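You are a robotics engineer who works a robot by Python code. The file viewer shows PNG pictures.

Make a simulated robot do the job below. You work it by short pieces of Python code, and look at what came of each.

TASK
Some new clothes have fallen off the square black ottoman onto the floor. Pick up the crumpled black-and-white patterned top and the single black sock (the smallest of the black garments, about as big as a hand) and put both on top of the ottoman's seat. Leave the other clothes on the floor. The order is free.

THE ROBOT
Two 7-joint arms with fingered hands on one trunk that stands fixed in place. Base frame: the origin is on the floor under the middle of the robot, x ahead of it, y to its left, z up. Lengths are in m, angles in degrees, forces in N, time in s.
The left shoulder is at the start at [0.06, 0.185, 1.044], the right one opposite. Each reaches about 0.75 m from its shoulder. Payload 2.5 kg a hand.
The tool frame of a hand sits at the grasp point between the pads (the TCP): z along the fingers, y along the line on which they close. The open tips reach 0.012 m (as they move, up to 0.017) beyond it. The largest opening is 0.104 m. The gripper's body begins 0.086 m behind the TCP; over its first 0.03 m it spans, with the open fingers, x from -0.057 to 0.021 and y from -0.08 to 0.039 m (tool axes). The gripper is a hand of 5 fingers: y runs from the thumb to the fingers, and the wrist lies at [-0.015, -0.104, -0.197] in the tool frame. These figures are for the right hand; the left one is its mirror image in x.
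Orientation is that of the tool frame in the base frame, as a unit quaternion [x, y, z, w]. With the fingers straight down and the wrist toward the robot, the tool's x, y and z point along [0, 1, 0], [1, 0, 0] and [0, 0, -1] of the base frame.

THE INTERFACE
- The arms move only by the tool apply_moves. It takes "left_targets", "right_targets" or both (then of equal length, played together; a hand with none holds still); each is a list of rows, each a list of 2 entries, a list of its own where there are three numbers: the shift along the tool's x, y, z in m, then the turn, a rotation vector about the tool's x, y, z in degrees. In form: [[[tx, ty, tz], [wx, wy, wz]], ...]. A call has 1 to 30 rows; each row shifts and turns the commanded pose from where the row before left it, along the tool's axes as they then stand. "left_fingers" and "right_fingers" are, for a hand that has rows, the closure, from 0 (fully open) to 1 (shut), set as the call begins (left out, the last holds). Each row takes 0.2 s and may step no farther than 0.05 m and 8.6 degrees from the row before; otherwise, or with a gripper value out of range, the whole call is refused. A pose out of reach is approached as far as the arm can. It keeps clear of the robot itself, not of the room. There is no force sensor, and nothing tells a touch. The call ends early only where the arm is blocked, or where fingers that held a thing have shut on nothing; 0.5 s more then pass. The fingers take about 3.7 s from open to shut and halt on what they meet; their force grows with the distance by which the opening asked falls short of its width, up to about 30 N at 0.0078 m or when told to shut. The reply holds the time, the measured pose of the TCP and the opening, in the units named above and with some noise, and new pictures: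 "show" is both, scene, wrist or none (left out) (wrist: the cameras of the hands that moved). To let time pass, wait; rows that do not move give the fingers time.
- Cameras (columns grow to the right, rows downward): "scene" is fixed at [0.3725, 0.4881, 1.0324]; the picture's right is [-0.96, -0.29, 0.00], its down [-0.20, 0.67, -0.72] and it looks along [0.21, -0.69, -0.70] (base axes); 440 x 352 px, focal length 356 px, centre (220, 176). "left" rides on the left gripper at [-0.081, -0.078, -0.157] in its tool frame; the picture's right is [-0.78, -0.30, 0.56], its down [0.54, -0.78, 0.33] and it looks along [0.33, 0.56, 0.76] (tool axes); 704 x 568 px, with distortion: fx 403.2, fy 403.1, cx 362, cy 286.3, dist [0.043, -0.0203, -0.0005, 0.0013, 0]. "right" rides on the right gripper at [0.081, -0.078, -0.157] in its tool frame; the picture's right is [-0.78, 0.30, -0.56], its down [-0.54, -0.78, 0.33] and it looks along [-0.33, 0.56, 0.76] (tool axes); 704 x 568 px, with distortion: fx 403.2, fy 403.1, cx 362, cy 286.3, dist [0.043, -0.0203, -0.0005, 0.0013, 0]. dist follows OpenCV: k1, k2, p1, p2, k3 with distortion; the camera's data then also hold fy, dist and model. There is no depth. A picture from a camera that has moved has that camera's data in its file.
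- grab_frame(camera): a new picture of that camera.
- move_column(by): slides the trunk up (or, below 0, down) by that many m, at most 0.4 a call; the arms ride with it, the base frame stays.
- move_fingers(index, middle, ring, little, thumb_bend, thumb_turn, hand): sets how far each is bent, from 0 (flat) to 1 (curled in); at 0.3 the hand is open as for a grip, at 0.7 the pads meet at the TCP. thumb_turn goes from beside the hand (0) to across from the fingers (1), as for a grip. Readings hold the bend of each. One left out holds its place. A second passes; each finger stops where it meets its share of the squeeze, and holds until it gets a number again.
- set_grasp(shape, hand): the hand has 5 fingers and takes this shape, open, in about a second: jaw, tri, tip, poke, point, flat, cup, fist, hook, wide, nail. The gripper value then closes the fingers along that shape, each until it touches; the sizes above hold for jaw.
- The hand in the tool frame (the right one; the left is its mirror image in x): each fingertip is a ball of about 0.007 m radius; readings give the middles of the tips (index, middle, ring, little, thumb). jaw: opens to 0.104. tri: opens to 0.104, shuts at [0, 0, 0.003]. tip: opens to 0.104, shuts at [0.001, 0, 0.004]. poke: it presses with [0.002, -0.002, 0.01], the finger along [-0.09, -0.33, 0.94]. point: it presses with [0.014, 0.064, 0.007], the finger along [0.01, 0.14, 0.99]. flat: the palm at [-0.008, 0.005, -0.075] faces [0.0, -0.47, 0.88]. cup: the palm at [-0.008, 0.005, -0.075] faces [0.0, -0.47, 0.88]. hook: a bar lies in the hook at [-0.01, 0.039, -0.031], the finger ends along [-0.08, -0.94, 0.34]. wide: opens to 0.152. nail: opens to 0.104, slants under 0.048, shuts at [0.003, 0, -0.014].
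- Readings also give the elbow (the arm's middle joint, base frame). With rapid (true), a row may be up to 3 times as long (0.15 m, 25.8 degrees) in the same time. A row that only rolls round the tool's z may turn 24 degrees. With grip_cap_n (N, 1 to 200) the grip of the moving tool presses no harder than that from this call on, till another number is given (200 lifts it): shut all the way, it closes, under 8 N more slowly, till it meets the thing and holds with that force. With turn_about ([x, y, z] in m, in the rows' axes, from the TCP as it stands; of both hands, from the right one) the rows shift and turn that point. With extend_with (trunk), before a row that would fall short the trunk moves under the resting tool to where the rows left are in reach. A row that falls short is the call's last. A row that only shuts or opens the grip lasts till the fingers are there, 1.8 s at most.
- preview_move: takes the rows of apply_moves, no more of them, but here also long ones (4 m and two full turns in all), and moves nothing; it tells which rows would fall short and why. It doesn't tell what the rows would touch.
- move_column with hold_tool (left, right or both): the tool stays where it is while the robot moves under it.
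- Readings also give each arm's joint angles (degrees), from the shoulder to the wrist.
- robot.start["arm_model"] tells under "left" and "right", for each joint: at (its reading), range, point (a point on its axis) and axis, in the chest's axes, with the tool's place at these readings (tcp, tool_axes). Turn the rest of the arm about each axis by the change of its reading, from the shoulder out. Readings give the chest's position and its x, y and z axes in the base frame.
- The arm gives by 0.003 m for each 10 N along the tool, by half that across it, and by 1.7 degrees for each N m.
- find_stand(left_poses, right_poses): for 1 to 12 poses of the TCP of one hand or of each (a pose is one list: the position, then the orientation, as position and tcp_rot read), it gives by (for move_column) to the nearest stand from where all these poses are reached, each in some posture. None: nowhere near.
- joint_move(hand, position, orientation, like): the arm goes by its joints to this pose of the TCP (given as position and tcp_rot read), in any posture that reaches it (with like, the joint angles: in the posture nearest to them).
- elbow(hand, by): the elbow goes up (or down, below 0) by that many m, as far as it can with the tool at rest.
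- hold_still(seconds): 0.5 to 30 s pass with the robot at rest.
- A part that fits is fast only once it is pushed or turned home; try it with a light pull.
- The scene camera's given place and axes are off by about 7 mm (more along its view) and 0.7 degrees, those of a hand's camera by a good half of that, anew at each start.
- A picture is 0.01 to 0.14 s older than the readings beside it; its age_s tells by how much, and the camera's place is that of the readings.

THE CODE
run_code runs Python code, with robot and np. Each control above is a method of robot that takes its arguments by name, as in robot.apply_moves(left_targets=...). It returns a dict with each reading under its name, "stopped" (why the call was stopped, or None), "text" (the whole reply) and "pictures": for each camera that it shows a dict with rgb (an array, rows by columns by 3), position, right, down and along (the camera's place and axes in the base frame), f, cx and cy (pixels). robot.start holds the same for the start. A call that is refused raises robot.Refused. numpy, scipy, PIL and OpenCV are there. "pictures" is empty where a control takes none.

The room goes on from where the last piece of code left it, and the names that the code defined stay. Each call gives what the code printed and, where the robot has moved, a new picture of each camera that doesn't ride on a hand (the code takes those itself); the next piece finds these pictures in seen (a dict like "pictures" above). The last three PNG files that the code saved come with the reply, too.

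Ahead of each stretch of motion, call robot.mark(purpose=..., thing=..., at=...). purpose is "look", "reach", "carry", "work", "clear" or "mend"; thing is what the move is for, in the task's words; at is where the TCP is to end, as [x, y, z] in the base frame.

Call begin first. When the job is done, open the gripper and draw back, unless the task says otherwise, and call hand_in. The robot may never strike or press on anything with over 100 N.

Request:
begin()

```text
The code runs in /workdir/runs/start0.
time_s: 0.0
left_position: [0.3719, 0.0935, 0.6344]
left_tcp_rot: [0.707, 0.707, -0.001, 0.0]
left_gripper_width: 0.1036
left_shape: jaw
left_bend: [0.3, 0.3, 0.3, 0.3, 0.3, 0.97]
left_fingertips: [[-0.0071, 0.0574, 0.0035], [0.0112, 0.0583, 0.0036], [0.0277, 0.0598, -0.0004], [0.0425, 0.0569, -0.0191], [0.0, -0.0587, 0.0012]]
left_joint angles: [-5.3, 15.3, -28.9, 118.1, -9.2, -74.5, 33.8]
left_elbow: [0.0522, 0.2466, 0.7835]
right_position: [0.4007, -0.2507, 0.6658]
right_tcp_rot: [0.707, 0.707, 0.001, 0.0]
right_gripper_width: 0.1037
right_shape: jaw
right_bend: [0.3, 0.3, 0.3, 0.3, 0.3, 0.97]
right_fingertips: [[0.0061, 0.058, 0.0023], [-0.0108, 0.0587, 0.0047], [-0.0284, 0.0591, -0.0006], [-0.0428, 0.0577, -0.0194], [-0.0008, -0.0588, 0.002]]
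right_joint angles: [-5.1, 49.0, -14.9, 118.0, 24.7, -62.0, 34.7]
right_elbow: [0.0631, -0.3848, 0.8633]
trunk travel left (down, up): [-0.439, 0.501]
chest position: [0.0002, -0.0009, 1.0443]
chest axes: [[1.0, -0.0002, 0.0], [0.0002, 1.0, 0.0], [0.0, 0.0, 1.0]]
at 0 s; pictures: scene
```

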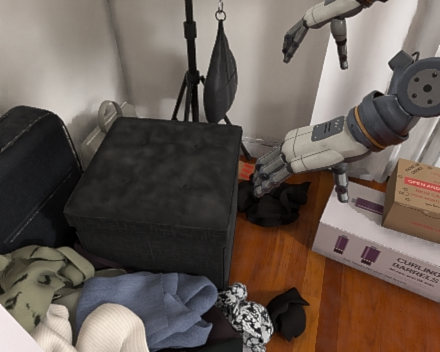

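```python
from PIL import Image
import cv2
print(robot.start.keys())
print(robot.start['arm_model'])
pics={}
for c in ['scene','left','right']:
    r=robot.grab_frame(camera=c)
    p=r['pictures'][c]; pics[c]=p
    print(c,{k:v for k,v in p.items() if k!='rgb'})
    im=Image.fromarray(p['rgb'])
    if c=='scene': im=im.resize((1320,1056),Image.LANCZOS)
    im.save(f'{c}0.png')
```

```text
dict_keys(['stopped', 'text', 'time_s', 'left_position', 'left_tcp_rot', 'left_gripper_width', 'left_shape', 'left_bend', 'left_fingertips', 'left_joint angles', 'left_elbow', 'right_position', 'right_tcp_rot', 'right_gripper_width', 'right_shape', 'right_bend', 'right_fingertips', 'right_joint angles', 'right_elbow', 'trunk travel left (down, up)', 'chest position', 'chest axes', 'pictures', 'arm_model'])
{'left': {'at': [-5.29, 15.31, -28.9, 118.07, -9.2, -74.5, 33.75], 'range': [[-66.0, 170.0], [-23.0, 147.0], [-147.0, 147.0], [2.0, 144.0], [-164.0, 164.0], [-115.0, 115.0], [-172.0, 172.0]], 'point': [[0.06, 0.1262, 0.0], [0.06, 0.185, 0.0], [0.0528, 0.2064, -0.0778], [0.0532, 0.247, -0.2635], [0.1264, 0.2027, -0.26], [0.2679, 0.108, -0.2125], [0.301, 0.108, -0.2564]], 'axis': [[0.0, -1.0, 0.0], [0.9957, 0.0, -0.0921], [0.0889, -0.264, 0.9604], [-0.5025, -0.8444, -0.1856], [-0.8006, 0.5355, -0.2687], [-0.4439, -0.8314, -0.3344], [-0.6018, 0.0001, 0.7986]], 'slides': [False, False, False, False, False, False, False], 'tcp': [0.3723, 0.093, -0.4098], 'tool_axes': [[0.0002, 1.0, 0.0], [1.0, -0.0002, 0.0], [0.0, 0.0, -1.0]]}, 'right': {'at': [-5.09, 48.99, -14.91, 118.01, 24.71, -61.95, 34.75], 'range': [[-66.0, 170.0], [-23.0, 147.0], [-147.0, 147.0], [2.0, 144.0], [-164.0, 164.0], [-115.0, 115.0], [-172.0, 172.0]], 'point': [[0.06, -0.1262, 0.0], [0.06, -0.185, 0.0], [0.0553, -0.2461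, -0.0529], [0.0632, -0.3854, -0.1821], [0.1428, -0.3552, -0.1912], [0.2951, -0.2662, -0.1805], [0.3282, -0.2662, -0.2244]], 'axis': [[0.0, -1.0, 0.0], [-0.9961, 0.0, 0.0887], [-0.0582, -0.7546, -0.6536], [0.3209, -0.6341, 0.7035], [0.8619, 0.5034, 0.0606], [0.4556, -0.8214, 0.3431], [0.6016, 0.0001, -0.7988]], 'slides': [False, False, False, False, False, False, False], 'tcp': [0.3995, -0.2512, -0.3777], 'tool_axes': [[-0.0005, 1.0, -0.0002], [1.0, 0.0005, -0.0002], [-0.0002, -0.0002, -1.0]]}}
scene {'position': array([0.3725, 0.4881, 1.0324]), 'right': array([-0.9559, -0.2938,  0.    ]), 'down': array([-0.2049,  0.6667, -0.7166]), 'along': array([ 0.2105, -0.685 , -0.6975]), 'f': 355.5, 'cx': 220.0, 'cy': 176.0, 'age_s': 0.034}
left {'position': array([0.2932, 0.0128, 0.7915]), 'right': array([-0.2964, -0.7762, -0.5564]), 'down': array([-0.7762,  0.5353, -0.3332]), 'along': array([ 0.5564,  0.3331, -0.7612]), 'f': 403.2, 'cx': 362.0, 'cy': 286.3, 'fy': 403.1, 'dist': array([ 0.043 , -0.0203, -0.0005,  0.0013,  0.    ]), 'model': 'radial', 'age_s': 0.05}
right {'position': array([ 0.321 , -0.1708,  0.8232]), 'right': array([ 0.2964, -0.7761,  0.5566]), 'down': array([-0.7775, -0.5346, -0.3314]), 'along': array([ 0.5547, -0.3345, -0.7618]), 'f': 403.2, 'cx': 362.0, 'cy': 286.3, 'fy': 403.1, 'dist': array([ 0.043 , -0.0203, -0.0005,  0.0013,  0.    ]), 'model': 'radial', 'age_s': 0.025}
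at 0 s; pictures: scene0.png, left0.png, right0.png
```

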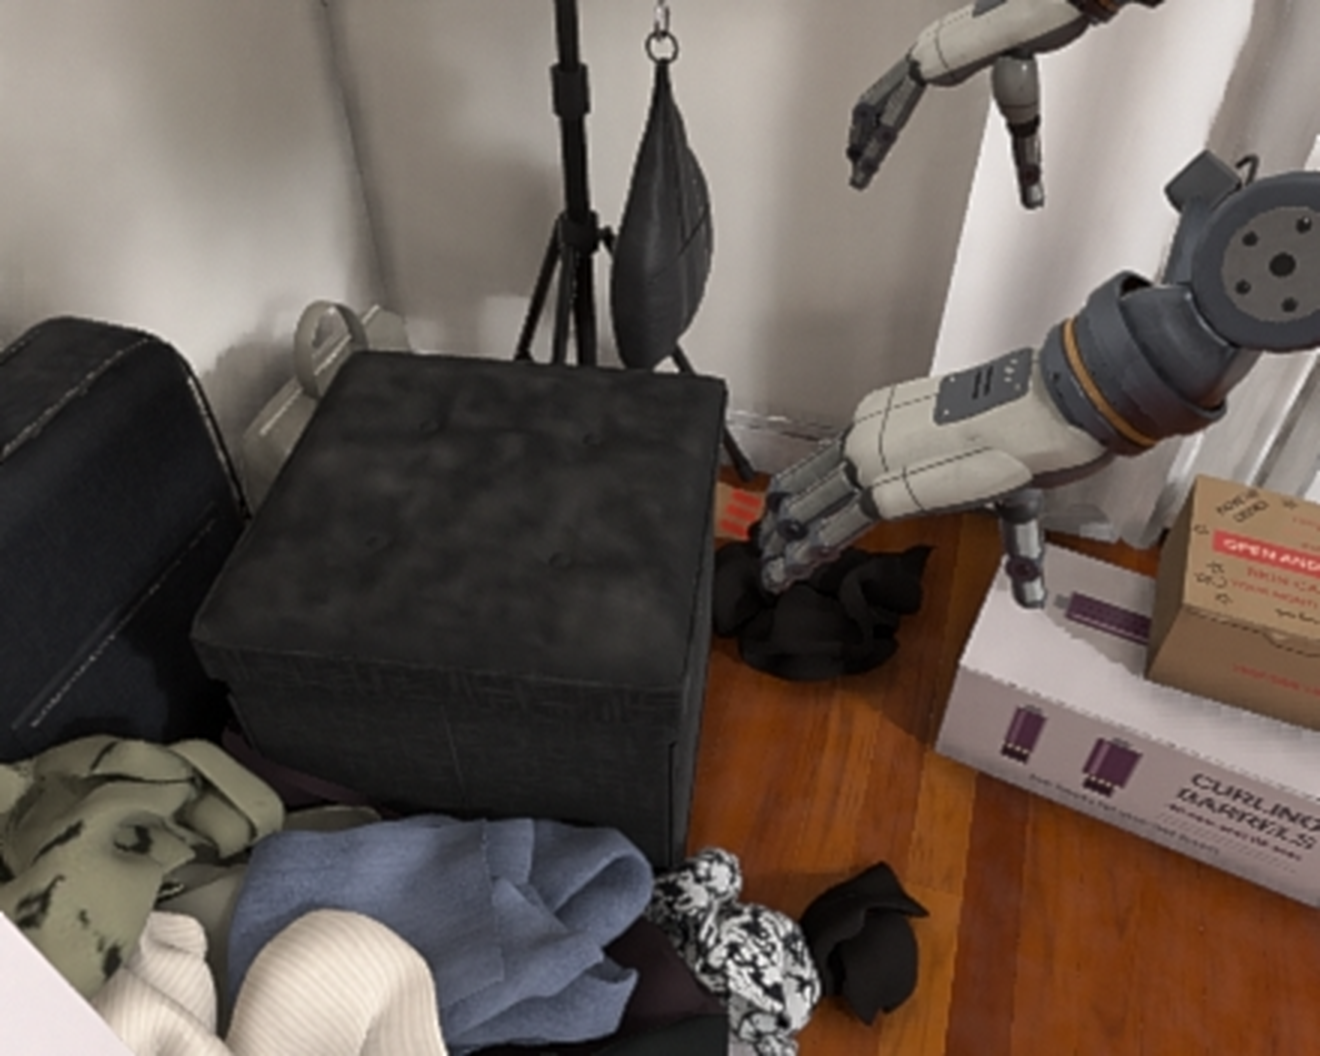

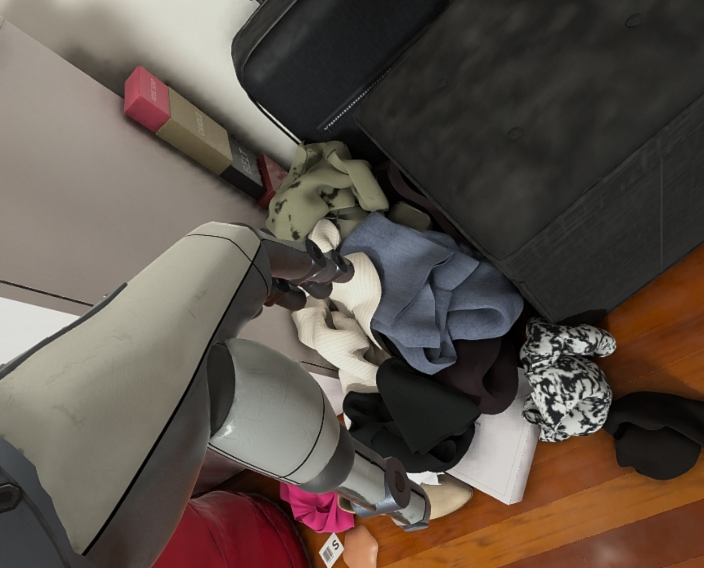

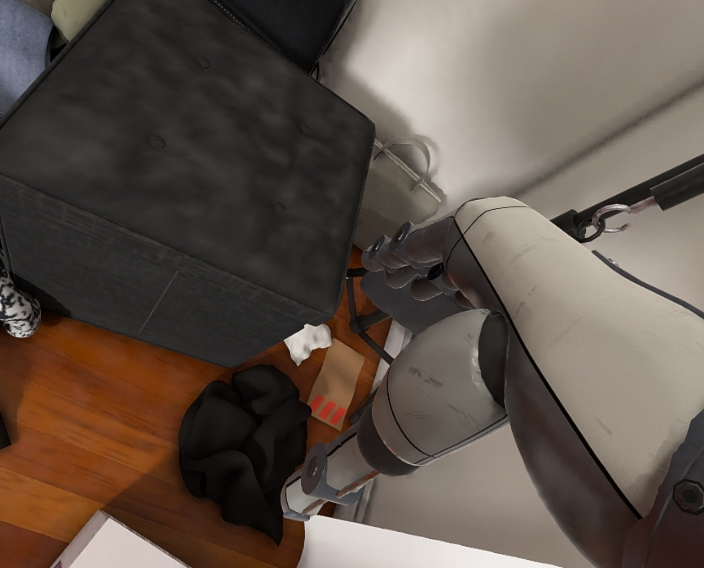

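```python
from scipy.spatial.transform import Rotation as R
def ray(p,u,v):
    if 'dist' in p:
        K=np.array([[p['f'],0,p['cx']],[0,p['fy'],p['cy']],[0,0,1]])
        x,y=cv2.undistortPoints(np.array([[[u,v]]],float),K,np.array(p['dist']))[0,0]
    else: x,y=(u-p['cx'])/p['f'],(v-p['cy'])/p['f']
    d=np.array(p['right'])*x+np.array(p['down'])*y+np.array(p['along'])
    return np.array(p['position']),d/np.linalg.norm(d)
def onz(p,u,v,z=0):
    o,d=ray(p,u,v); return o+d*(z-o[2])/d[2]
def tri(*obs):
    A=np.zeros((3,3));b=np.zeros(3);rs=[]
    for p,u,v in obs:
        o,d=ray(p,u,v);M=np.eye(3)-np.outer(d,d);A+=M;b+=M@o;rs.append((o,M))
    X=np.linalg.solve(A,b)
    return X.round(3),[round(float(np.linalg.norm(M@(X-o))),4) for o,M in rs]
def proj(p,X):
    X=np.atleast_2d(X)-np.array(p['position'])
    c=np.stack([X@p['right'],X@p['down'],X@p['along']],1)
    K=np.array([[p['f'],0,p['cx']],[0,p.get('fy',p['f']),p['cy']],[0,0,1]],float)
    return cv2.projectPoints(c,np.zeros(3),np.zeros(3),K,np.array(p.get('dist',np.zeros(5)),float))[0][:,0]
S,L,Rr=pics['scene'],pics['left'],pics['right']
print('A',tri((S,64,213),(L,355,114)))
print('B',tri((S,226.5,230.5),(L,498,262)))
print('C',tri((S,241.5,126.5),(Rr,335,312)))
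print('D',tri((S,117,117),(Rr,374,124)))
print('top blob',tri((S,255,318),(L,573,392)))
print('top end',tri((S,240,287),(L,607,343),(Rr,25,320)))
print('sock',tri((S,289,313),(L,660,432)))
for uv in [(294,287),(309.5,304),(290,341),(267,308),(305,325)]: print(uv,onz(S,*uv,0.02).round(3))
for uv in [(612,402),(703,405),(660,478),(620,462),(640,393)]: print('L',uv,onz(L,*uv,0.02).round(3))
for uv in [(180,440),(280,543),(310,410),(260,366)]: print('R',uv,onz(Rr,*uv,0.02).round(3))
def crop(p,box,s,name,g=1.0):
    im=Image.fromarray(((p['rgb']/255.)**g*255).astype(np.uint8)).crop(box)
    im.resize((im.width*s,im.height*s),Image.LANCZOS).save(name)
crop(S,(190,255,330,352),8,'a.png',0.6)
crop(L,(464,290,704,520),5,'b.png',0.6)
```

```text
A (array([0.871, 0.089, 0.398]), [0.0017, 0.0017])
B (array([0.5  , 0.031, 0.406]), [0.0022, 0.0022])
C (array([ 0.558, -0.326,  0.421]), [0.0005, 0.0005])
D (array([ 0.928, -0.272,  0.406]), [0.0072, 0.0072])
top blob (array([0.412, 0.058, 0.092]), [0.0064, 0.0064])
top end (array([ 0.465, -0.02 ,  0.085]), [0.0025, 0.005, 0.003])
sock (array([ 0.325, -0.008,  0.04 ]), [0.0077, 0.0077])
(294, 287) [ 0.315 -0.103  0.02 ]
(309.5, 304) [ 0.262 -0.062  0.02 ]
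(290, 341) [0.301 0.062 0.02 ]
(267, 308) [ 0.381 -0.012  0.02 ]
(305, 325) [0.267 0.005 0.02 ]
L (612, 402) [0.394 0.02  0.02 ]
L (703, 405) [ 0.345 -0.077  0.02 ]
L (660, 478) [0.282 0.026 0.02 ]
L (620, 462) [0.317 0.059 0.02 ]
L (640, 393) [ 0.39 -0.02  0.02]
R (180, 440) [ 0.412 -0.305  0.02 ]
R (280, 543) [ 0.326 -0.553  0.02 ]
R (310, 410) [ 0.561 -0.513  0.02 ]
R (260, 366) [ 0.592 -0.373  0.02 ]
at 0 s; pictures: a.png, b.png
```

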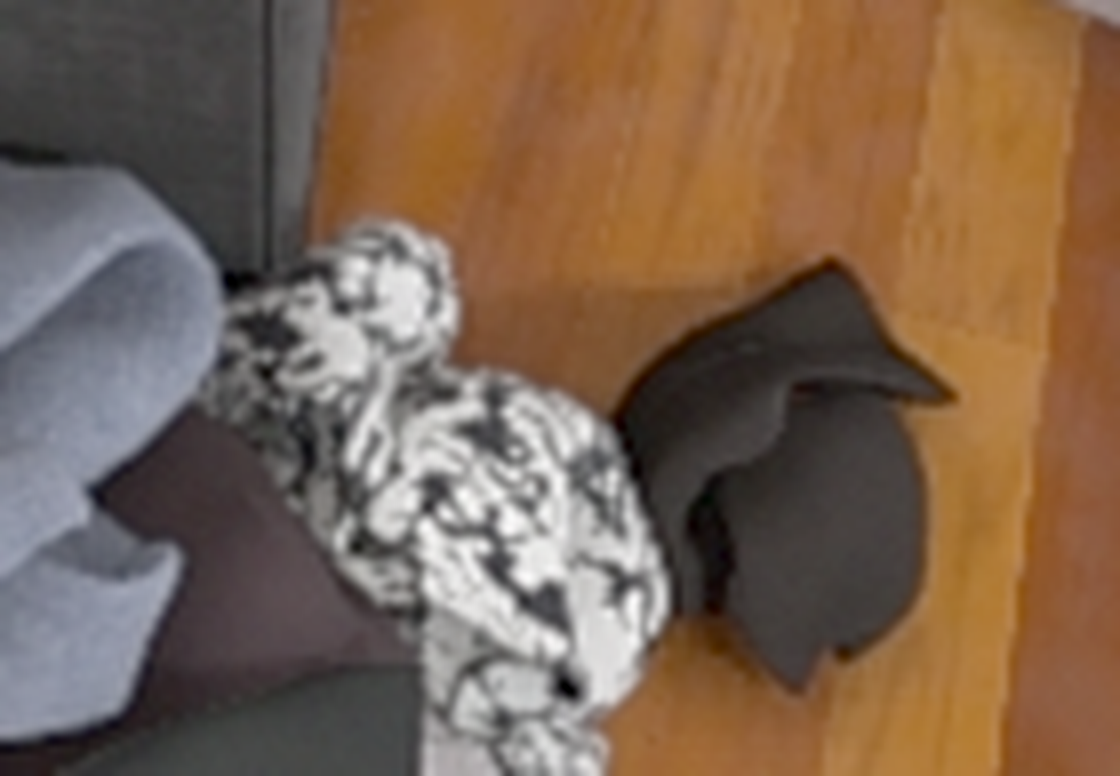

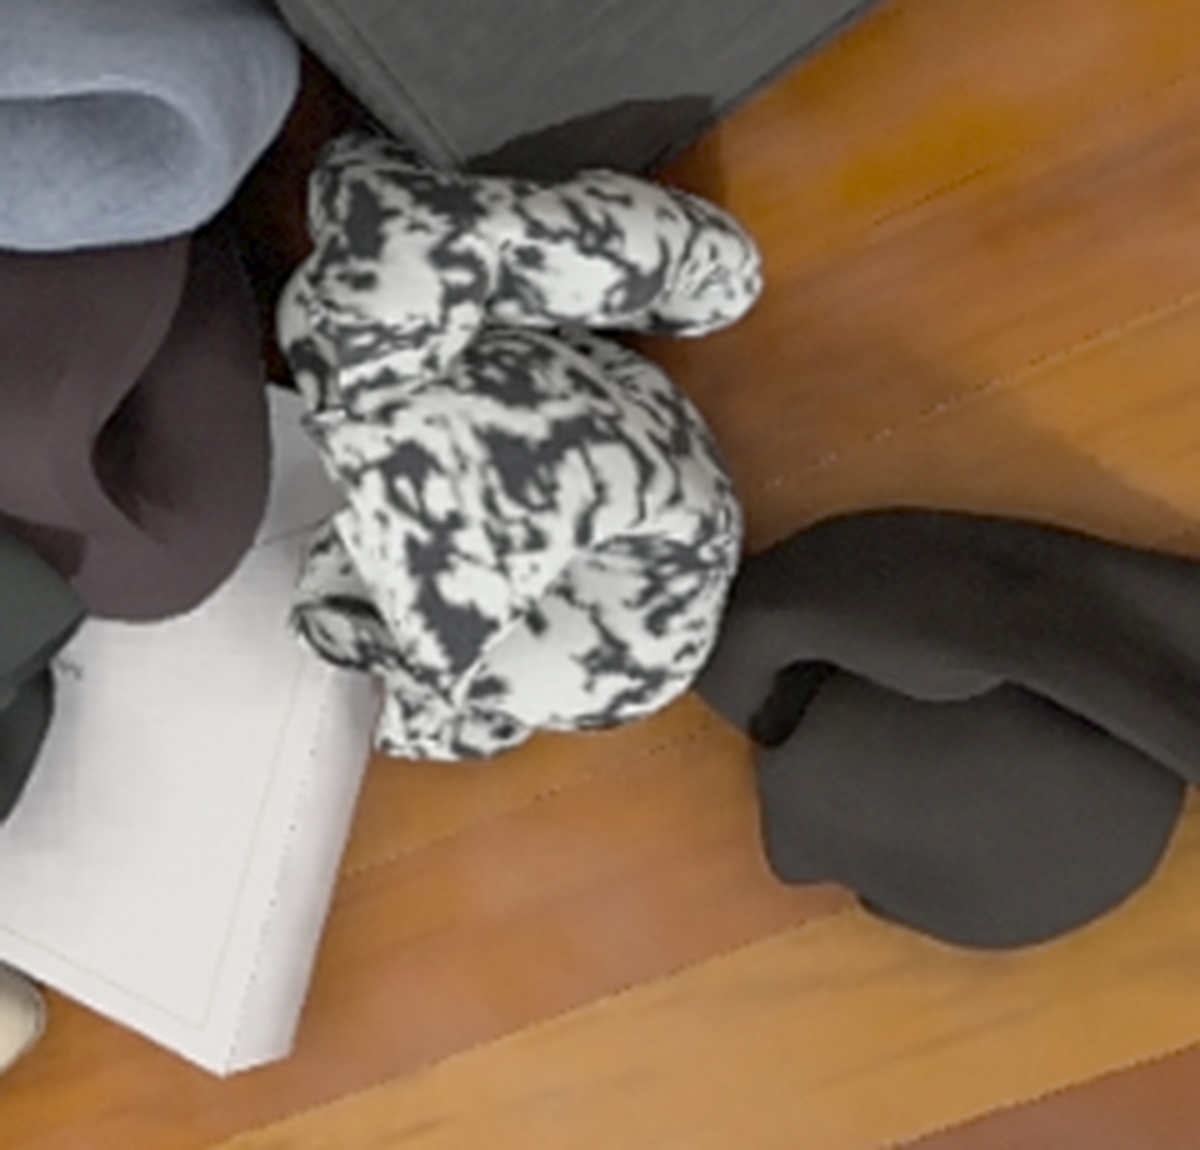

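```python
def ortho(p,z,xr=(0.2,0.6),yr=(-0.15,0.25),s=1500,g=0.6):
    H=int((xr[1]-xr[0])*s);W=int((yr[1]-yr[0])*s)
    xs=xr[1]-np.arange(H)/s; ys=yr[1]-np.arange(W)/s
    X,Y=np.meshgrid(xs,ys,indexing='ij')
    P=np.stack([X.ravel(),Y.ravel(),np.full(X.size,z)],1)
    uv=proj(p,P).reshape(H,W,2).astype(np.float32)
    im=cv2.remap(((p['rgb']/255.)**g*255).astype(np.uint8),uv[...,0],uv[...,1],cv2.INTER_CUBIC)
    for x in np.arange(np.ceil(xr[0]*20)/20,xr[1],0.05):
        r=int((xr[1]-x)*s);cv2.line(im,(0,r),(W,r),(0,255,255),1);cv2.putText(im,f'{x:.2f}',(0,r-2),0,0.4,(0,255,0))
    for y in np.arange(np.ceil(yr[0]*20)/20,yr[1],0.05):
        c=int((yr[1]-y)*s);cv2.line(im,(c,0),(c,H),(0,255,255),1);cv2.putText(im,f'{y:.2f}',(c+2,12),0,0.4,(0,255,0))
    return im
Image.fromarray(np.vstack([np.hstack([ortho(p,z) for z in (0.0,0.04,0.08)]) for p in (S,L)])).save('a.png')
print('box corner',onz(S,313,250,0), tri((S,320,222),(Rr,100,511)))
print('white box',onz(L,522,501,0),[onz(L,509,505,z).round(3) for z in (0.02,0.04,0.06,0.08)])
q=[0.7071,0.7071,0,0]
print(robot.find_stand(right_poses=[[0.32,-0.01,0.02]+q])['text'])
print(robot.find_stand(left_poses=[[0.32,-0.01,0.02]+q])['text'])
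print(robot.find_stand(left_poses=[[0.41,0.06,0.03]+q])['text'])
print(robot.find_stand(left_poses=[[0.66,-0.04,0.46]+q])['text'])
print(robot.find_stand(right_poses=[[0.66,-0.2,0.44]+q])['text'])
```

```text
box corner [ 0.27224554 -0.27166654  0.        ] (array([ 0.287, -0.234,  0.195]), [0.0045, 0.0045])
white box [0.31605047 0.22629394 0.        ] [array([0.317, 0.244, 0.02 ]), array([0.316, 0.238, 0.04 ]), array([0.316, 0.232, 0.06 ]), array([0.315, 0.226, 0.08 ])]
by: -0.4
by: -0.4
by: -0.4
by: None
by: -0.4
at 0 s; pictures: scene, a.png
```

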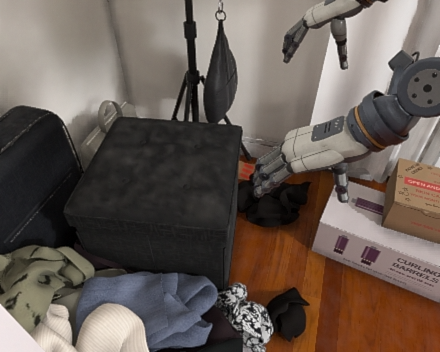

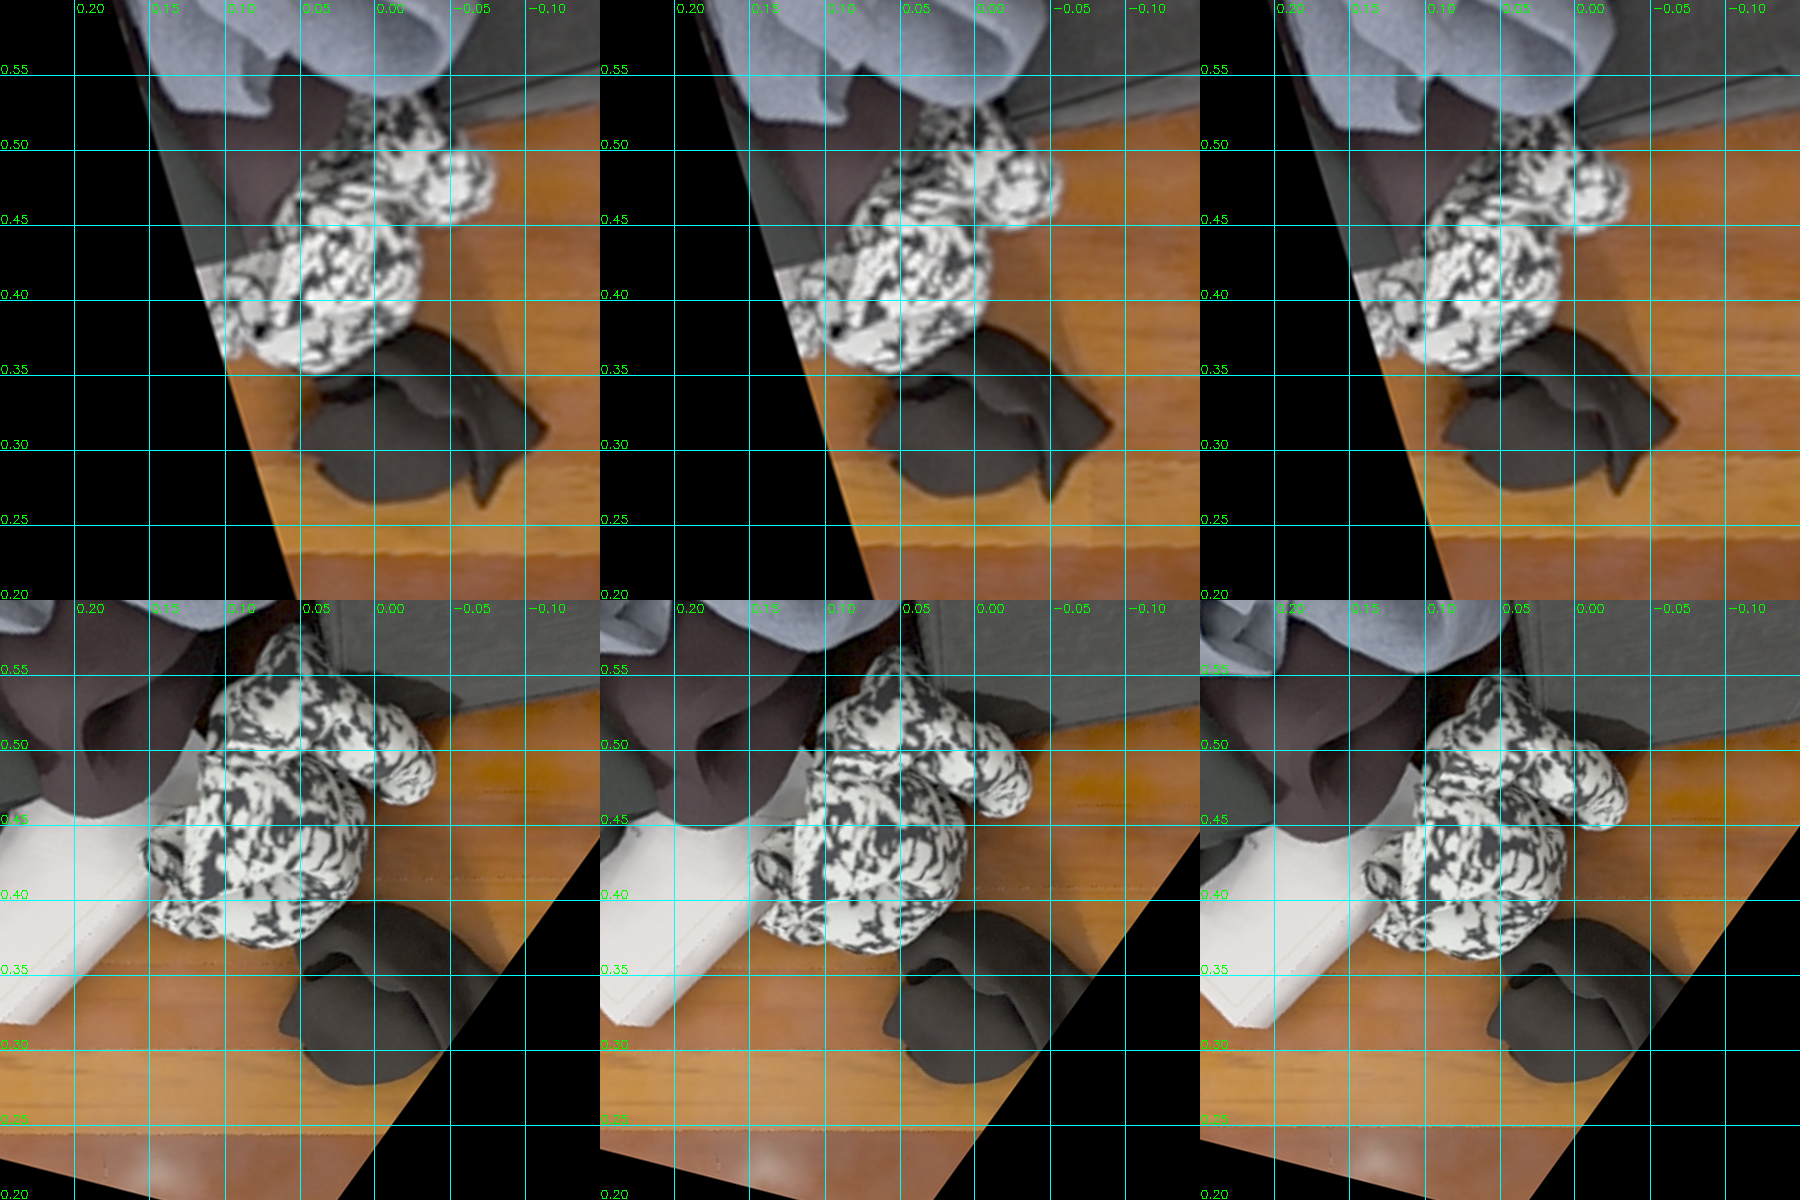

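```python
for n,p,uv in [('red',L,(215,492)),('red2',L,(290,520)),('red3',L,(310,567)),('cab floor',L,(250,472)),('cab top1',L,(0,298)),('cab top2',L,(76,316)),('S cab1',S,(0,304)),('S cab2',S,(44,351)),('card',S,(382,226)),('card2',S,(394,202)),('card3',S,(399,159)),('curl',S,(320,222)),('curl2',S,(439,262)),('bag',S,(213,120))]:
    print(n,[onz(p,*uv,z).round(2)[:2].tolist() for z in (0,0.1,0.2,0.3,0.4,0.5,0.6,0.7)])
AM=robot.start['arm_model']
def fk(hand,q,chest):
    m=AM[hand]; Rm=np.eye(3); t=np.zeros(3); pts=[]
    for i in range(7):
        a=np.array(m['axis'][i]);a=a/np.linalg.norm(a);pt=np.array(m['point'][i])
        pts.append(Rm@pt+t+chest)
        Ri=R.from_rotvec(a*np.radians(q[i]-m['at'][i])).as_matrix()
        t=t+Rm@(pt-Ri@pt); Rm=Rm@Ri
    return Rm@np.array(m['tcp'])+t+chest, Rm@np.array(m['tool_axes']).T, np.array(pts)
from scipy.optimize import least_squares
R0=np.array([[0,1,0],[1,0,0],[0,0,-1.]]).T
def ori(yaw=0,pitch=0,roll=0):
    # pitch>0: fingers lean forward (along tool y), then yaw about base z
    return R.from_euler('z',yaw,degrees=True).as_matrix()@R.from_euler('y',-pitch,degrees=True).as_matrix()@R.from_euler('x',roll,degrees=True).as_matrix()@R0
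def ik(hand,P,Ro,cz,q0=None):
    m=AM[hand];q0=np.array(m['at'] if q0 is None else q0,float);rg=np.array(m['range']);ch=np.array([0,0,cz])
    def f(q):
        p,r,_=fk(hand,q,ch)
        return np.r_[(p-P)*100,R.from_matrix(r.T@Ro).as_rotvec()*20,(q-q0)*0.001]
    s=least_squares(f,np.clip(q0,rg[:,0]+2.1,rg[:,1]-2.1),bounds=(rg[:,0]+2,rg[:,1]-2))
    p,r,pts=fk(hand,s.x,ch)
    return s.x.round(0),round(float(np.linalg.norm(p-P)),3),pts[3].round(2),pts[5].round(2)
for cz in (0.644,0.61):
  for yaw in (-45,-70,-90,-110):
    print(cz,yaw,'grip',ik('left',np.array([0.425,0.06,0.04]),ori(yaw),cz))
  for yaw,pt in ((-30,0),(-45,0),(-45,15),(-30,20)):
    print(cz,yaw,pt,'place',ik('left',np.array([0.65,-0.06,0.46]),ori(yaw,pt),cz))
  for yaw in (-25,0,25):
    print(cz,yaw,'R grip',ik('right',np.array([0.33,-0.0,0.015]),ori(yaw),cz))
  print('R place',ik('right',np.array([0.67,-0.22,0.43]),ori(0),cz))
```

```text
red [[0.59, 0.97], [0.55, 0.85], [0.51, 0.73], [0.48, 0.61], [0.44, 0.49], [0.4, 0.37], [0.36, 0.24], [0.33, 0.12]]
red2 [[0.45, 0.73], [0.43, 0.64], [0.41, 0.55], [0.39, 0.46], [0.37, 0.37], [0.35, 0.28], [0.33, 0.19], [0.31, 0.1]]
red3 [[0.35, 0.7], [0.34, 0.61], [0.33, 0.53], [0.33, 0.44], [0.32, 0.35], [0.31, 0.27], [0.31, 0.18], [0.3, 0.09]]
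cab floor [[0.59, 0.84], [0.55, 0.73], [0.51, 0.63], [0.48, 0.52], [0.44, 0.42], [0.4, 0.32], [0.36, 0.21], [0.33, 0.11]]
cab top1 [[2.54, 2.93], [2.26, 2.57], [1.97, 2.2], [1.69, 1.83], [1.41, 1.46], [1.12, 1.09], [0.84, 0.72], [0.55, 0.35]]
cab top2 [[1.71, 1.84], [1.53, 1.61], [1.35, 1.38], [1.17, 1.15], [0.99, 0.92], [0.81, 0.69], [0.64, 0.46], [0.46, 0.22]]
S cab1 [[1.16, 0.2], [1.08, 0.23], [1.01, 0.26], [0.93, 0.29], [0.85, 0.31], [0.78, 0.34], [0.7, 0.37], [0.63, 0.4]]
S cab2 [[0.95, 0.28], [0.89, 0.3], [0.83, 0.32], [0.78, 0.34], [0.72, 0.36], [0.67, 0.38], [0.61, 0.4], [0.56, 0.42]]
card [[0.04, -0.45], [0.08, -0.36], [0.11, -0.27], [0.14, -0.18], [0.17, -0.09], [0.2, 0.0], [0.23, 0.1], [0.27, 0.19]]
card2 [[-0.0, -0.59], [0.03, -0.48], [0.07, -0.38], [0.11, -0.27], [0.14, -0.17], [0.18, -0.07], [0.22, 0.04], [0.25, 0.14]]
card3 [[-0.03, -0.86], [0.01, -0.73], [0.04, -0.6], [0.08, -0.47], [0.12, -0.34], [0.16, -0.21], [0.2, -0.08], [0.24, 0.05]]
curl [[0.26, -0.4], [0.27, -0.32], [0.28, -0.23], [0.29, -0.14], [0.3, -0.06], [0.32, 0.03], [0.33, 0.12], [0.34, 0.2]]
curl2 [[-0.13, -0.35], [-0.09, -0.27], [-0.04, -0.19], [0.01, -0.1], [0.06, -0.02], [0.11, 0.06], [0.16, 0.14], [0.21, 0.22]]
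bag [[0.83, -0.9], [0.79, -0.76], [0.74, -0.63], [0.7, -0.49], [0.66, -0.36], [0.61, -0.23], [0.57, -0.09], [0.52, 0.04]]
0.644 -45 grip (array([ 18.,   5., -28.,  43.,  51., -29., -55.]), 0.0, array([0.16, 0.2 , 0.39]), array([0.36, 0.14, 0.24]))
0.644 -70 grip (array([  36.,   -3.,    8.,    9.,   44.,  -43., -108.]), 0.001, array([0.23, 0.17, 0.44]), array([0.4 , 0.16, 0.24]))
0.644 -90 grip (array([  38.,   -3.,    3.,    9.,   42.,  -52., -118.]), 0.015, array([0.24, 0.17, 0.44]), array([0.42, 0.16, 0.25]))
0.644 -110 grip (array([  40.,   -3.,   -7.,    9.,   43.,  -59., -128.]), 0.027, array([0.25, 0.17, 0.45]), array([0.43, 0.15, 0.26]))
0.644 -30 0 place (array([ 87., -19., -10.,   9.,  15., -58., -11.]), 0.003, array([0.32, 0.09, 0.65]), array([0.56, 0.01, 0.66]))
0.644 -45 0 place (array([ 87., -17.,  -5.,   9.,  22., -60., -31.]), 0.009, array([0.32, 0.11, 0.65]), array([0.57, 0.03, 0.65]))
0.644 -45 15 place (array([ 67., -10., -15.,  42.,  34., -62., -29.]), 0.0, array([0.31, 0.13, 0.56]), array([0.55, 0.06, 0.62]))
0.644 -30 20 place (array([ 58.,  -7., -25.,  60.,  21., -58.,  -2.]), 0.0, array([0.3 , 0.14, 0.52]), array([0.51, 0.04, 0.61]))
0.644 -25 R grip (array([  9.,  -9., -56.,  40., -43., -55., 107.]), 0.0, array([ 0.11, -0.13,  0.38]), array([0.23, 0.03, 0.21]))
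0.644 0 R grip (array([  3.,  -1., -48.,  53., -44., -38.,  80.]), 0.0, array([ 0.09, -0.16,  0.38]), array([ 0.23, -0.02,  0.21]))
0.644 25 R grip (array([ -0.,   1., -36.,  57., -18., -21.,  26.]), 0.0, array([ 0.08, -0.18,  0.37]), array([ 0.24, -0.06,  0.21]))
R place (array([ 69.,  15., -25.,  43.,  27., -70.,   5.]), 0.0, array([ 0.31, -0.25,  0.57]), array([ 0.57, -0.23,  0.63]))
0.61 -45 grip (array([ 16.,  13., -38.,  59.,  45., -33., -35.]), 0.0, array([0.15, 0.24, 0.36]), array([0.36, 0.14, 0.24]))
0.61 -70 grip (array([ 22.,   3., -15.,  43.,  50., -53., -84.]), 0.0, array([0.18, 0.19, 0.37]), array([0.4 , 0.16, 0.24]))
0.61 -90 grip (array([  41.,   -3.,    5.,    9.,   39.,  -58., -115.]), 0.001, array([0.25, 0.17, 0.42]), array([0.44, 0.16, 0.24]))
0.61 -110 grip (array([  43.,   -4.,   -1.,    9.,   36.,  -65., -126.]), 0.014, array([0.26, 0.17, 0.43]), array([0.45, 0.15, 0.25]))
0.61 -30 0 place (array([ 91., -19.,  -9.,   9.,  16., -62., -11.]), 0.004, array([0.31, 0.09, 0.63]), array([0.56, 0.01, 0.65]))
0.61 -45 0 place (array([ 90., -17.,  -5.,   9.,  23., -63., -30.]), 0.01, array([0.32, 0.11, 0.63]), array([0.57, 0.03, 0.65]))
0.61 -45 15 place (array([ 71., -10., -14.,  42.,  34., -65., -27.]), 0.0, array([0.32, 0.13, 0.54]), array([0.55, 0.06, 0.62]))
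0.61 -30 20 place (array([ 61.,  -8., -24.,  61.,  21., -62.,  -2.]), 0.0, array([0.3 , 0.14, 0.5 ]), array([0.51, 0.04, 0.61]))
0.61 -25 R grip (array([  4.,  -5., -52.,  58., -42., -62.,  97.]), 0.0, array([ 0.09, -0.15,  0.34]), array([0.23, 0.03, 0.21]))
0.61 0 R grip (array([ -2.,   1., -45.,  67., -38., -44.,  68.]), 0.0, array([ 0.07, -0.18,  0.34]), array([ 0.23, -0.02,  0.21]))
0.61 25 R grip (array([ -2.,   7., -41.,  71., -14., -30.,  28.]), 0.0, array([ 0.07, -0.2 ,  0.34]), array([ 0.24, -0.06,  0.21]))
R place (array([ 73.,  15., -25.,  43.,  27., -74.,   5.]), 0.0, array([ 0.32, -0.25,  0.55]), array([ 0.57, -0.23,  0.63]))
at 0 s; pictures: none, as the robot has not moved
```

```python
robot.mark(purpose='reach',thing='black-and-white patterned top',at=[0.42,0.06,0.04])
r=robot.move_column(by=-0.4); print(r['text'])
st=r
L1=robot.grab_frame(camera='left')['pictures']['left']
R1=robot.grab_frame(camera='right')['pictures']['right']
crop(L1,(0,0,704,568),2,'a.png',0.7); crop(R1,(0,0,704,568),1,'b.png',0.7)
```

```text
time_s: 5.3
left_position: [0.3731, 0.0937, 0.2349]
left_tcp_rot: [0.707, 0.707, -0.001, 0.0]
left_gripper_width: 0.1036
left_shape: jaw
left_bend: [0.3, 0.3, 0.3, 0.3, 0.3, 0.97]
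left_fingertips: [[-0.0071, 0.0574, 0.0035], [0.0112, 0.0583, 0.0036], [0.0277, 0.0598, -0.0004], [0.0425, 0.0569, -0.0191], [0.0, -0.0587, 0.0012]]
left_joint angles: [-5.2, 15.3, -28.9, 118.3, -9.1, -74.7, 33.7]
left_elbow: [0.0522, 0.2467, 0.3792]
right_position: [0.4002, -0.2517, 0.267]
right_tcp_rot: [0.707, 0.707, 0.001, 0.0]
right_gripper_width: 0.1037
right_shape: jaw
right_bend: [0.3, 0.3, 0.3, 0.3, 0.3, 0.97]
right_fingertips: [[0.0061, 0.058, 0.0023], [-0.0108, 0.0587, 0.0047], [-0.0284, 0.0591, -0.0006], [-0.0428, 0.0577, -0.0194], [-0.0008, -0.0588, 0.002]]
right_joint angles: [-5.0, 49.0, -14.8, 118.1, 24.8, -62.1, 34.7]
right_elbow: [0.0637, -0.3838, 0.4619]
trunk travel left (down, up): [-0.039, 0.901]
chest position: [0.0002, -0.0001, 0.6438]
chest axes: [[1.0, 0.0, 0.0], [0.0, 1.0, 0.0], [0.0, 0.0, 1.0]]
at 5 s; pictures: scene, a.png, b.png
```

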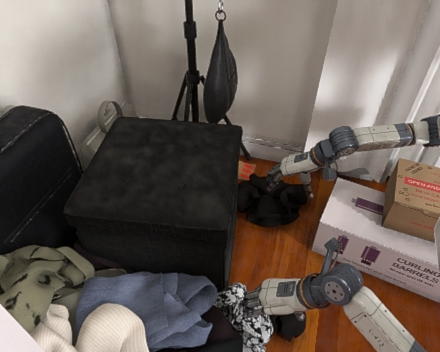

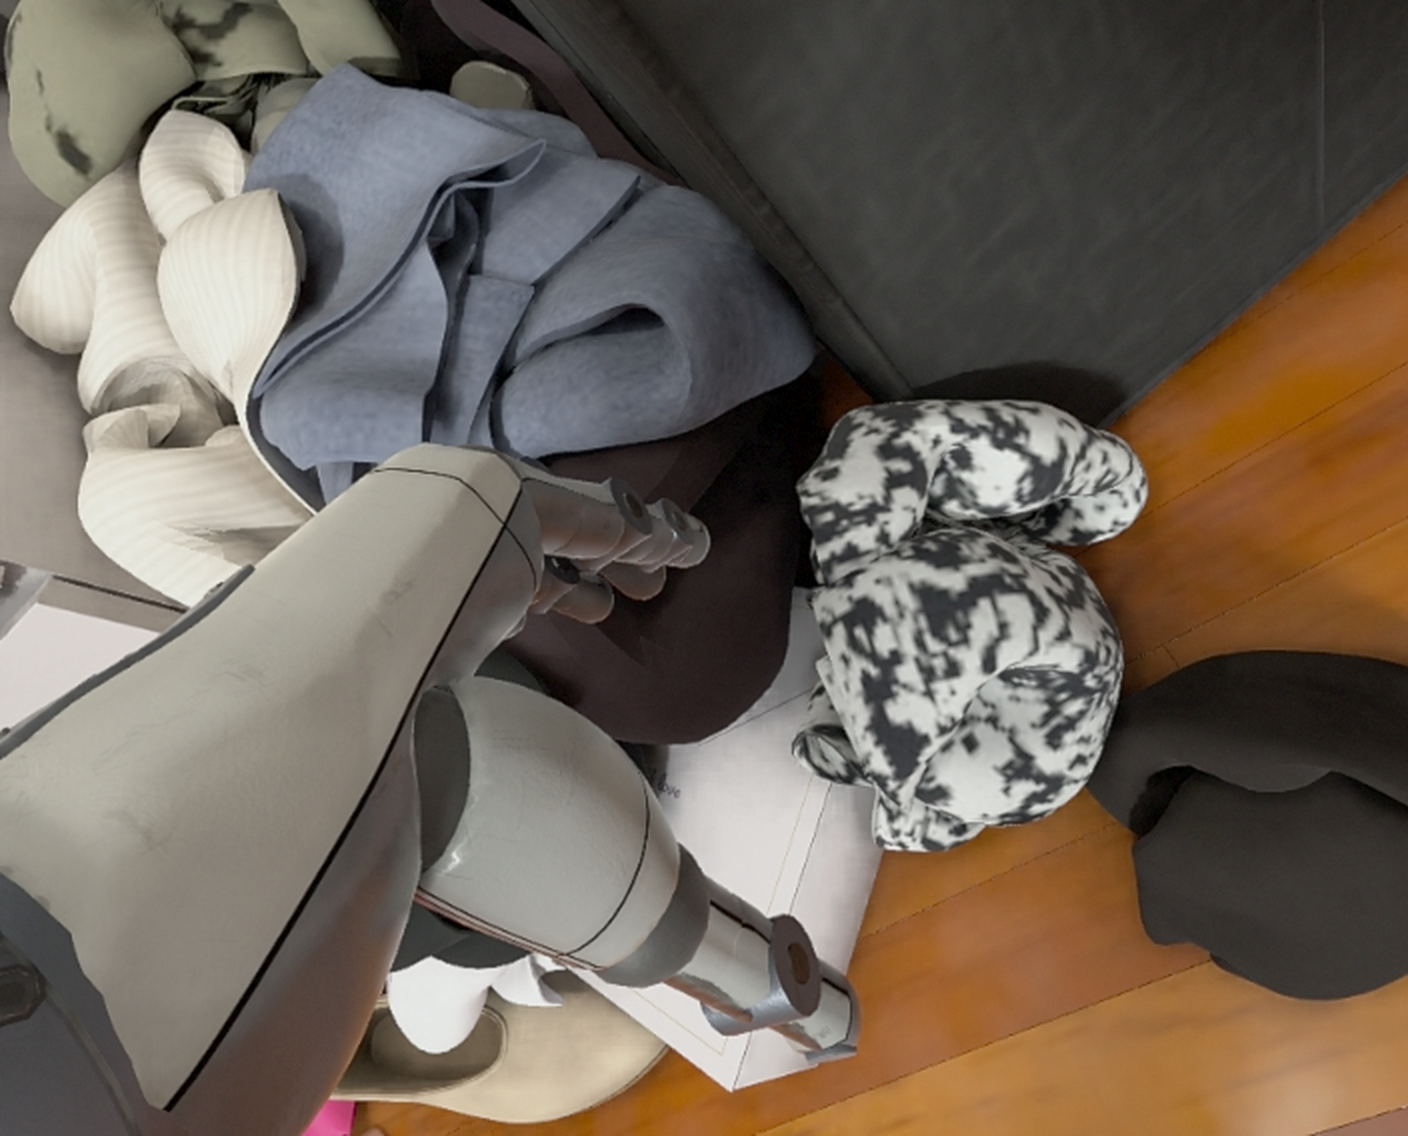

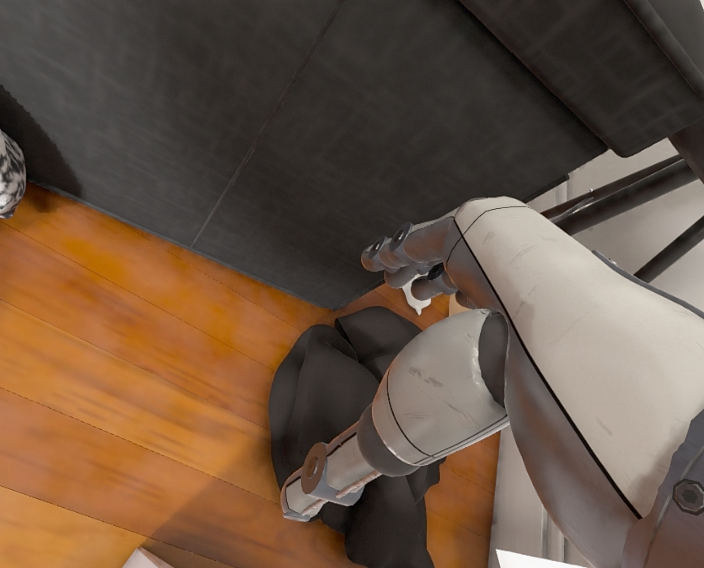

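```python
def l0(u,v): return (L,464+u/5-0.4,290+v/5-0.4)
def l1(u,v): return (L1,u/2-0.25,v/2-0.25)
for n,a,b in [('star',(600,660),(1008,775)),('dot',(535,618),(968,742)),('blackpatch',(450,625),(880,725)),('patch2',(415,460),(860,612)),('patch3',(525,460),(945,610)),('lump',(335,625),(825,750)),('lump2',(385,748),(878,843)),('arm',(525,258),(955,462)),('armtip',(760,275),(1147,485)),('boxcorner top',(225,1074),(733,1089)),('boxcorner low',(290,1055),(815,1062)),('sock notch',(760,745),(1140,838)),('sock c',(785,880),(1157,942)),('sock n2',(858,897),(1210,957)),('sock fold',(810,662),(1175,768)),('sockfold2',(1005,683),(1333,772)),('maroon',(140,622),(665,744)),('crease',(575,553),(1005,672))]:
    print(n,tri(l0(*a),l1(*b)))
xr=(0.25,0.58);yr=(-0.08,0.22)
zs=np.arange(0,0.16,0.004);sc=[]
def g(im): return cv2.GaussianBlur(cv2.cvtColor(im,cv2.COLOR_RGB2GRAY).astype(np.float32),(0,0),1.2)
def ncc(a,b,s=7):
    f=lambda x:cv2.GaussianBlur(x,(0,0),s)
    ma,mb=f(a),f(b);return (f(a*b)-ma*mb)/np.sqrt((f(a*a)-ma**2+4)*(f(b*b)-mb**2+4))
def orth0(p,z,xr,yr,s=1000,gm=0.7):
    H=int((xr[1]-xr[0])*s);W=int((yr[1]-yr[0])*s)
    X,Y=np.meshgrid(xr[1]-np.arange(H)/s,yr[1]-np.arange(W)/s,indexing='ij')
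    P=np.stack([X.ravel(),Y.ravel(),(np.zeros_like(X)+z).ravel()],1)
    uv=proj(p,P).reshape(H,W,2).astype(np.float32)
    return cv2.remap(((p['rgb']/255.)**gm*255).astype(np.uint8),uv[...,0],uv[...,1],cv2.INTER_CUBIC)
for z in zs: sc.append(ncc(g(orth0(L,z,xr,yr)),g(orth0(L1,z,xr,yr))))
sc=np.array(sc);Z=zs[sc.argmax(0)];C=sc.max(0)
np.set_printoptions(linewidth=250,suppress=True)
print('    ',' '.join(f'{int(round((yr[1]-c/1000)*100)):3d}' for c in range(40,270,10)))
for rr in range(20,240,10):
    print(f'{xr[1]-rr/1000:.2f}',' '.join(f'{int(Z[rr,c]*1000):3d}' if C[rr,c]>0.8 else '  .' for c in range(40,270,10)))
Image.fromarray(np.hstack([ortho(L1,z,xr,yr,2000) for z in (0.03,0.06,0.09)])).save('a.png')
```

```text
star (array([0.377, 0.071, 0.065]), [0.0034, 0.0034])
dot (array([0.396, 0.081, 0.06 ]), [0.0025, 0.0025])
blackpatch (array([0.396, 0.095, 0.121]), [0.0003, 0.0003])
patch2 (array([0.44 , 0.081, 0.122]), [0.0027, 0.0027])
patch3 (array([0.431, 0.055, 0.104]), [0.0025, 0.0025])
lump (array([0.414, 0.131, 0.084]), [0.0023, 0.0023])
lump2 (array([0.383, 0.144, 0.037]), [0.0018, 0.0018])
arm (array([0.484, 0.023, 0.104]), [0.0024, 0.0024])
armtip (array([ 0.467, -0.033,  0.03 ]), [0.0009, 0.0009])
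boxcorner top (array([0.315, 0.228, 0.074]), [0.0012, 0.0012])
boxcorner low (array([0.316, 0.224, 0.011]), [0.0007, 0.0007])
sock notch (array([0.346, 0.048, 0.008]), [0.0023, 0.0023])
sock c (array([0.31 , 0.061, 0.036]), [0.0019, 0.0019])
sock n2 (array([0.3  , 0.045, 0.07 ]), [0.0018, 0.0018])
sock fold (array([0.362, 0.022, 0.013]), [0.0015, 0.0015])
sockfold2 (array([ 0.338, -0.02 ,  0.017]), [0.0002, 0.0002])
maroon (array([0.429, 0.174, 0.136]), [0.0021, 0.0021])
crease (array([0.409, 0.056, 0.071]), [0.0017, 0.0017])
      18  17  16  15  14  13  12  11  10   9   8   7   6   5   4   3   2   1   0  -1  -2  -3  -4
0.56   .   .   .   .   .   .   .   .   .   .   .   .   . 128   .  92   .   .   .   .   .   .   .
0.55   .   .   .   .   .   .   .   .   .   .   .   .   . 132   . 104   .   .   .   .   .   .   .
0.54   .   .   .   .   .   .   .   .   .   .   .   .   .   .   .   .   .   .   .   .   .   .   .
0.53   .   .   .   .   .   .   .   .   .   .   .   .   .   .   .   .   .   .   .   .   .   .   .
0.52   .   .   .   .   .   .   .   .   .   .   .   .   .   .   .   .   .   . 104  96   .   .   .
0.51   .   .   .   .   .   .   .   .   .   . 124   .   .   .   .   .   .   .   .   .   .   .   .
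0.50   .   .   .   .   .   .   .   .   .   .   .   .   .   .   .   .   .   .   .   .  72  48  44
0.49   .   .   .   .   .   .   .   .   .   .   .   .   .   .   .   .   .   .   .   .   .  60  52
0.48   .   .   .   .   .   .   .   .   .   .   .   .   .   .   .   .   .   .   .   .   .  72  52
0.47   .   .   .   .   . 100 100   .   .   .   .   .   .   .   .   .  72   .   8  12   .   .  44
0.46   .   .   .   .  96 100 100   .   .   .   .   .   .   .   .   .   .   .   .  16  20  28  36
0.45 104 108 104 104 100 100 100   .   .   .   .   .   .   .   .   .   .   .   .  16  24  28  28
0.44 104 108 108 104 100 100   .   .   .   .   .   .   .   .   .   .   .   .   .   .   .  28   .
0.43 104 108 108 104 104   .   .   .   .   .   .   .   .   .   .   .   .   .   .   .   .   .   .
0.42 104 108 108  96   .   .   .   .   .   .   .   .   .   .   .   .   .   .   .   .   .   .   .
0.41   .  72  96 100 100   .   .   .   .   .   .   .   .   .   .   .   .  72   .   0   0   .   .
0.40   .   . 104 108 108   .   .   .   .   .   .   .   .   .   .   .   .  72   0   0   0   0   0
0.39   0  20  36  48   .   .   .   .   .   .   .   .   .   .   .  44  48   .   0   0   0   0   0
0.38   0   4  44   .   .   .   .   .   .   .   .   .   .   .  48  48  44   0   0   .   .   0   0
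0.37   0   0   4   .   .   .   .   .  12  28   .   .   .  36  44  48   0   0   0   0   .   .   0
0.36   0   0   .   .   .   .   .   .   .   .   .   .  28  36  40  12   0   0   0   4   0   .   .
0.35   0   4   .   .   .   .   .   .   .   .   .  20  28  32  28  20   0   0   0   4  12   4   .
at 5 s; pictures: a.png
```

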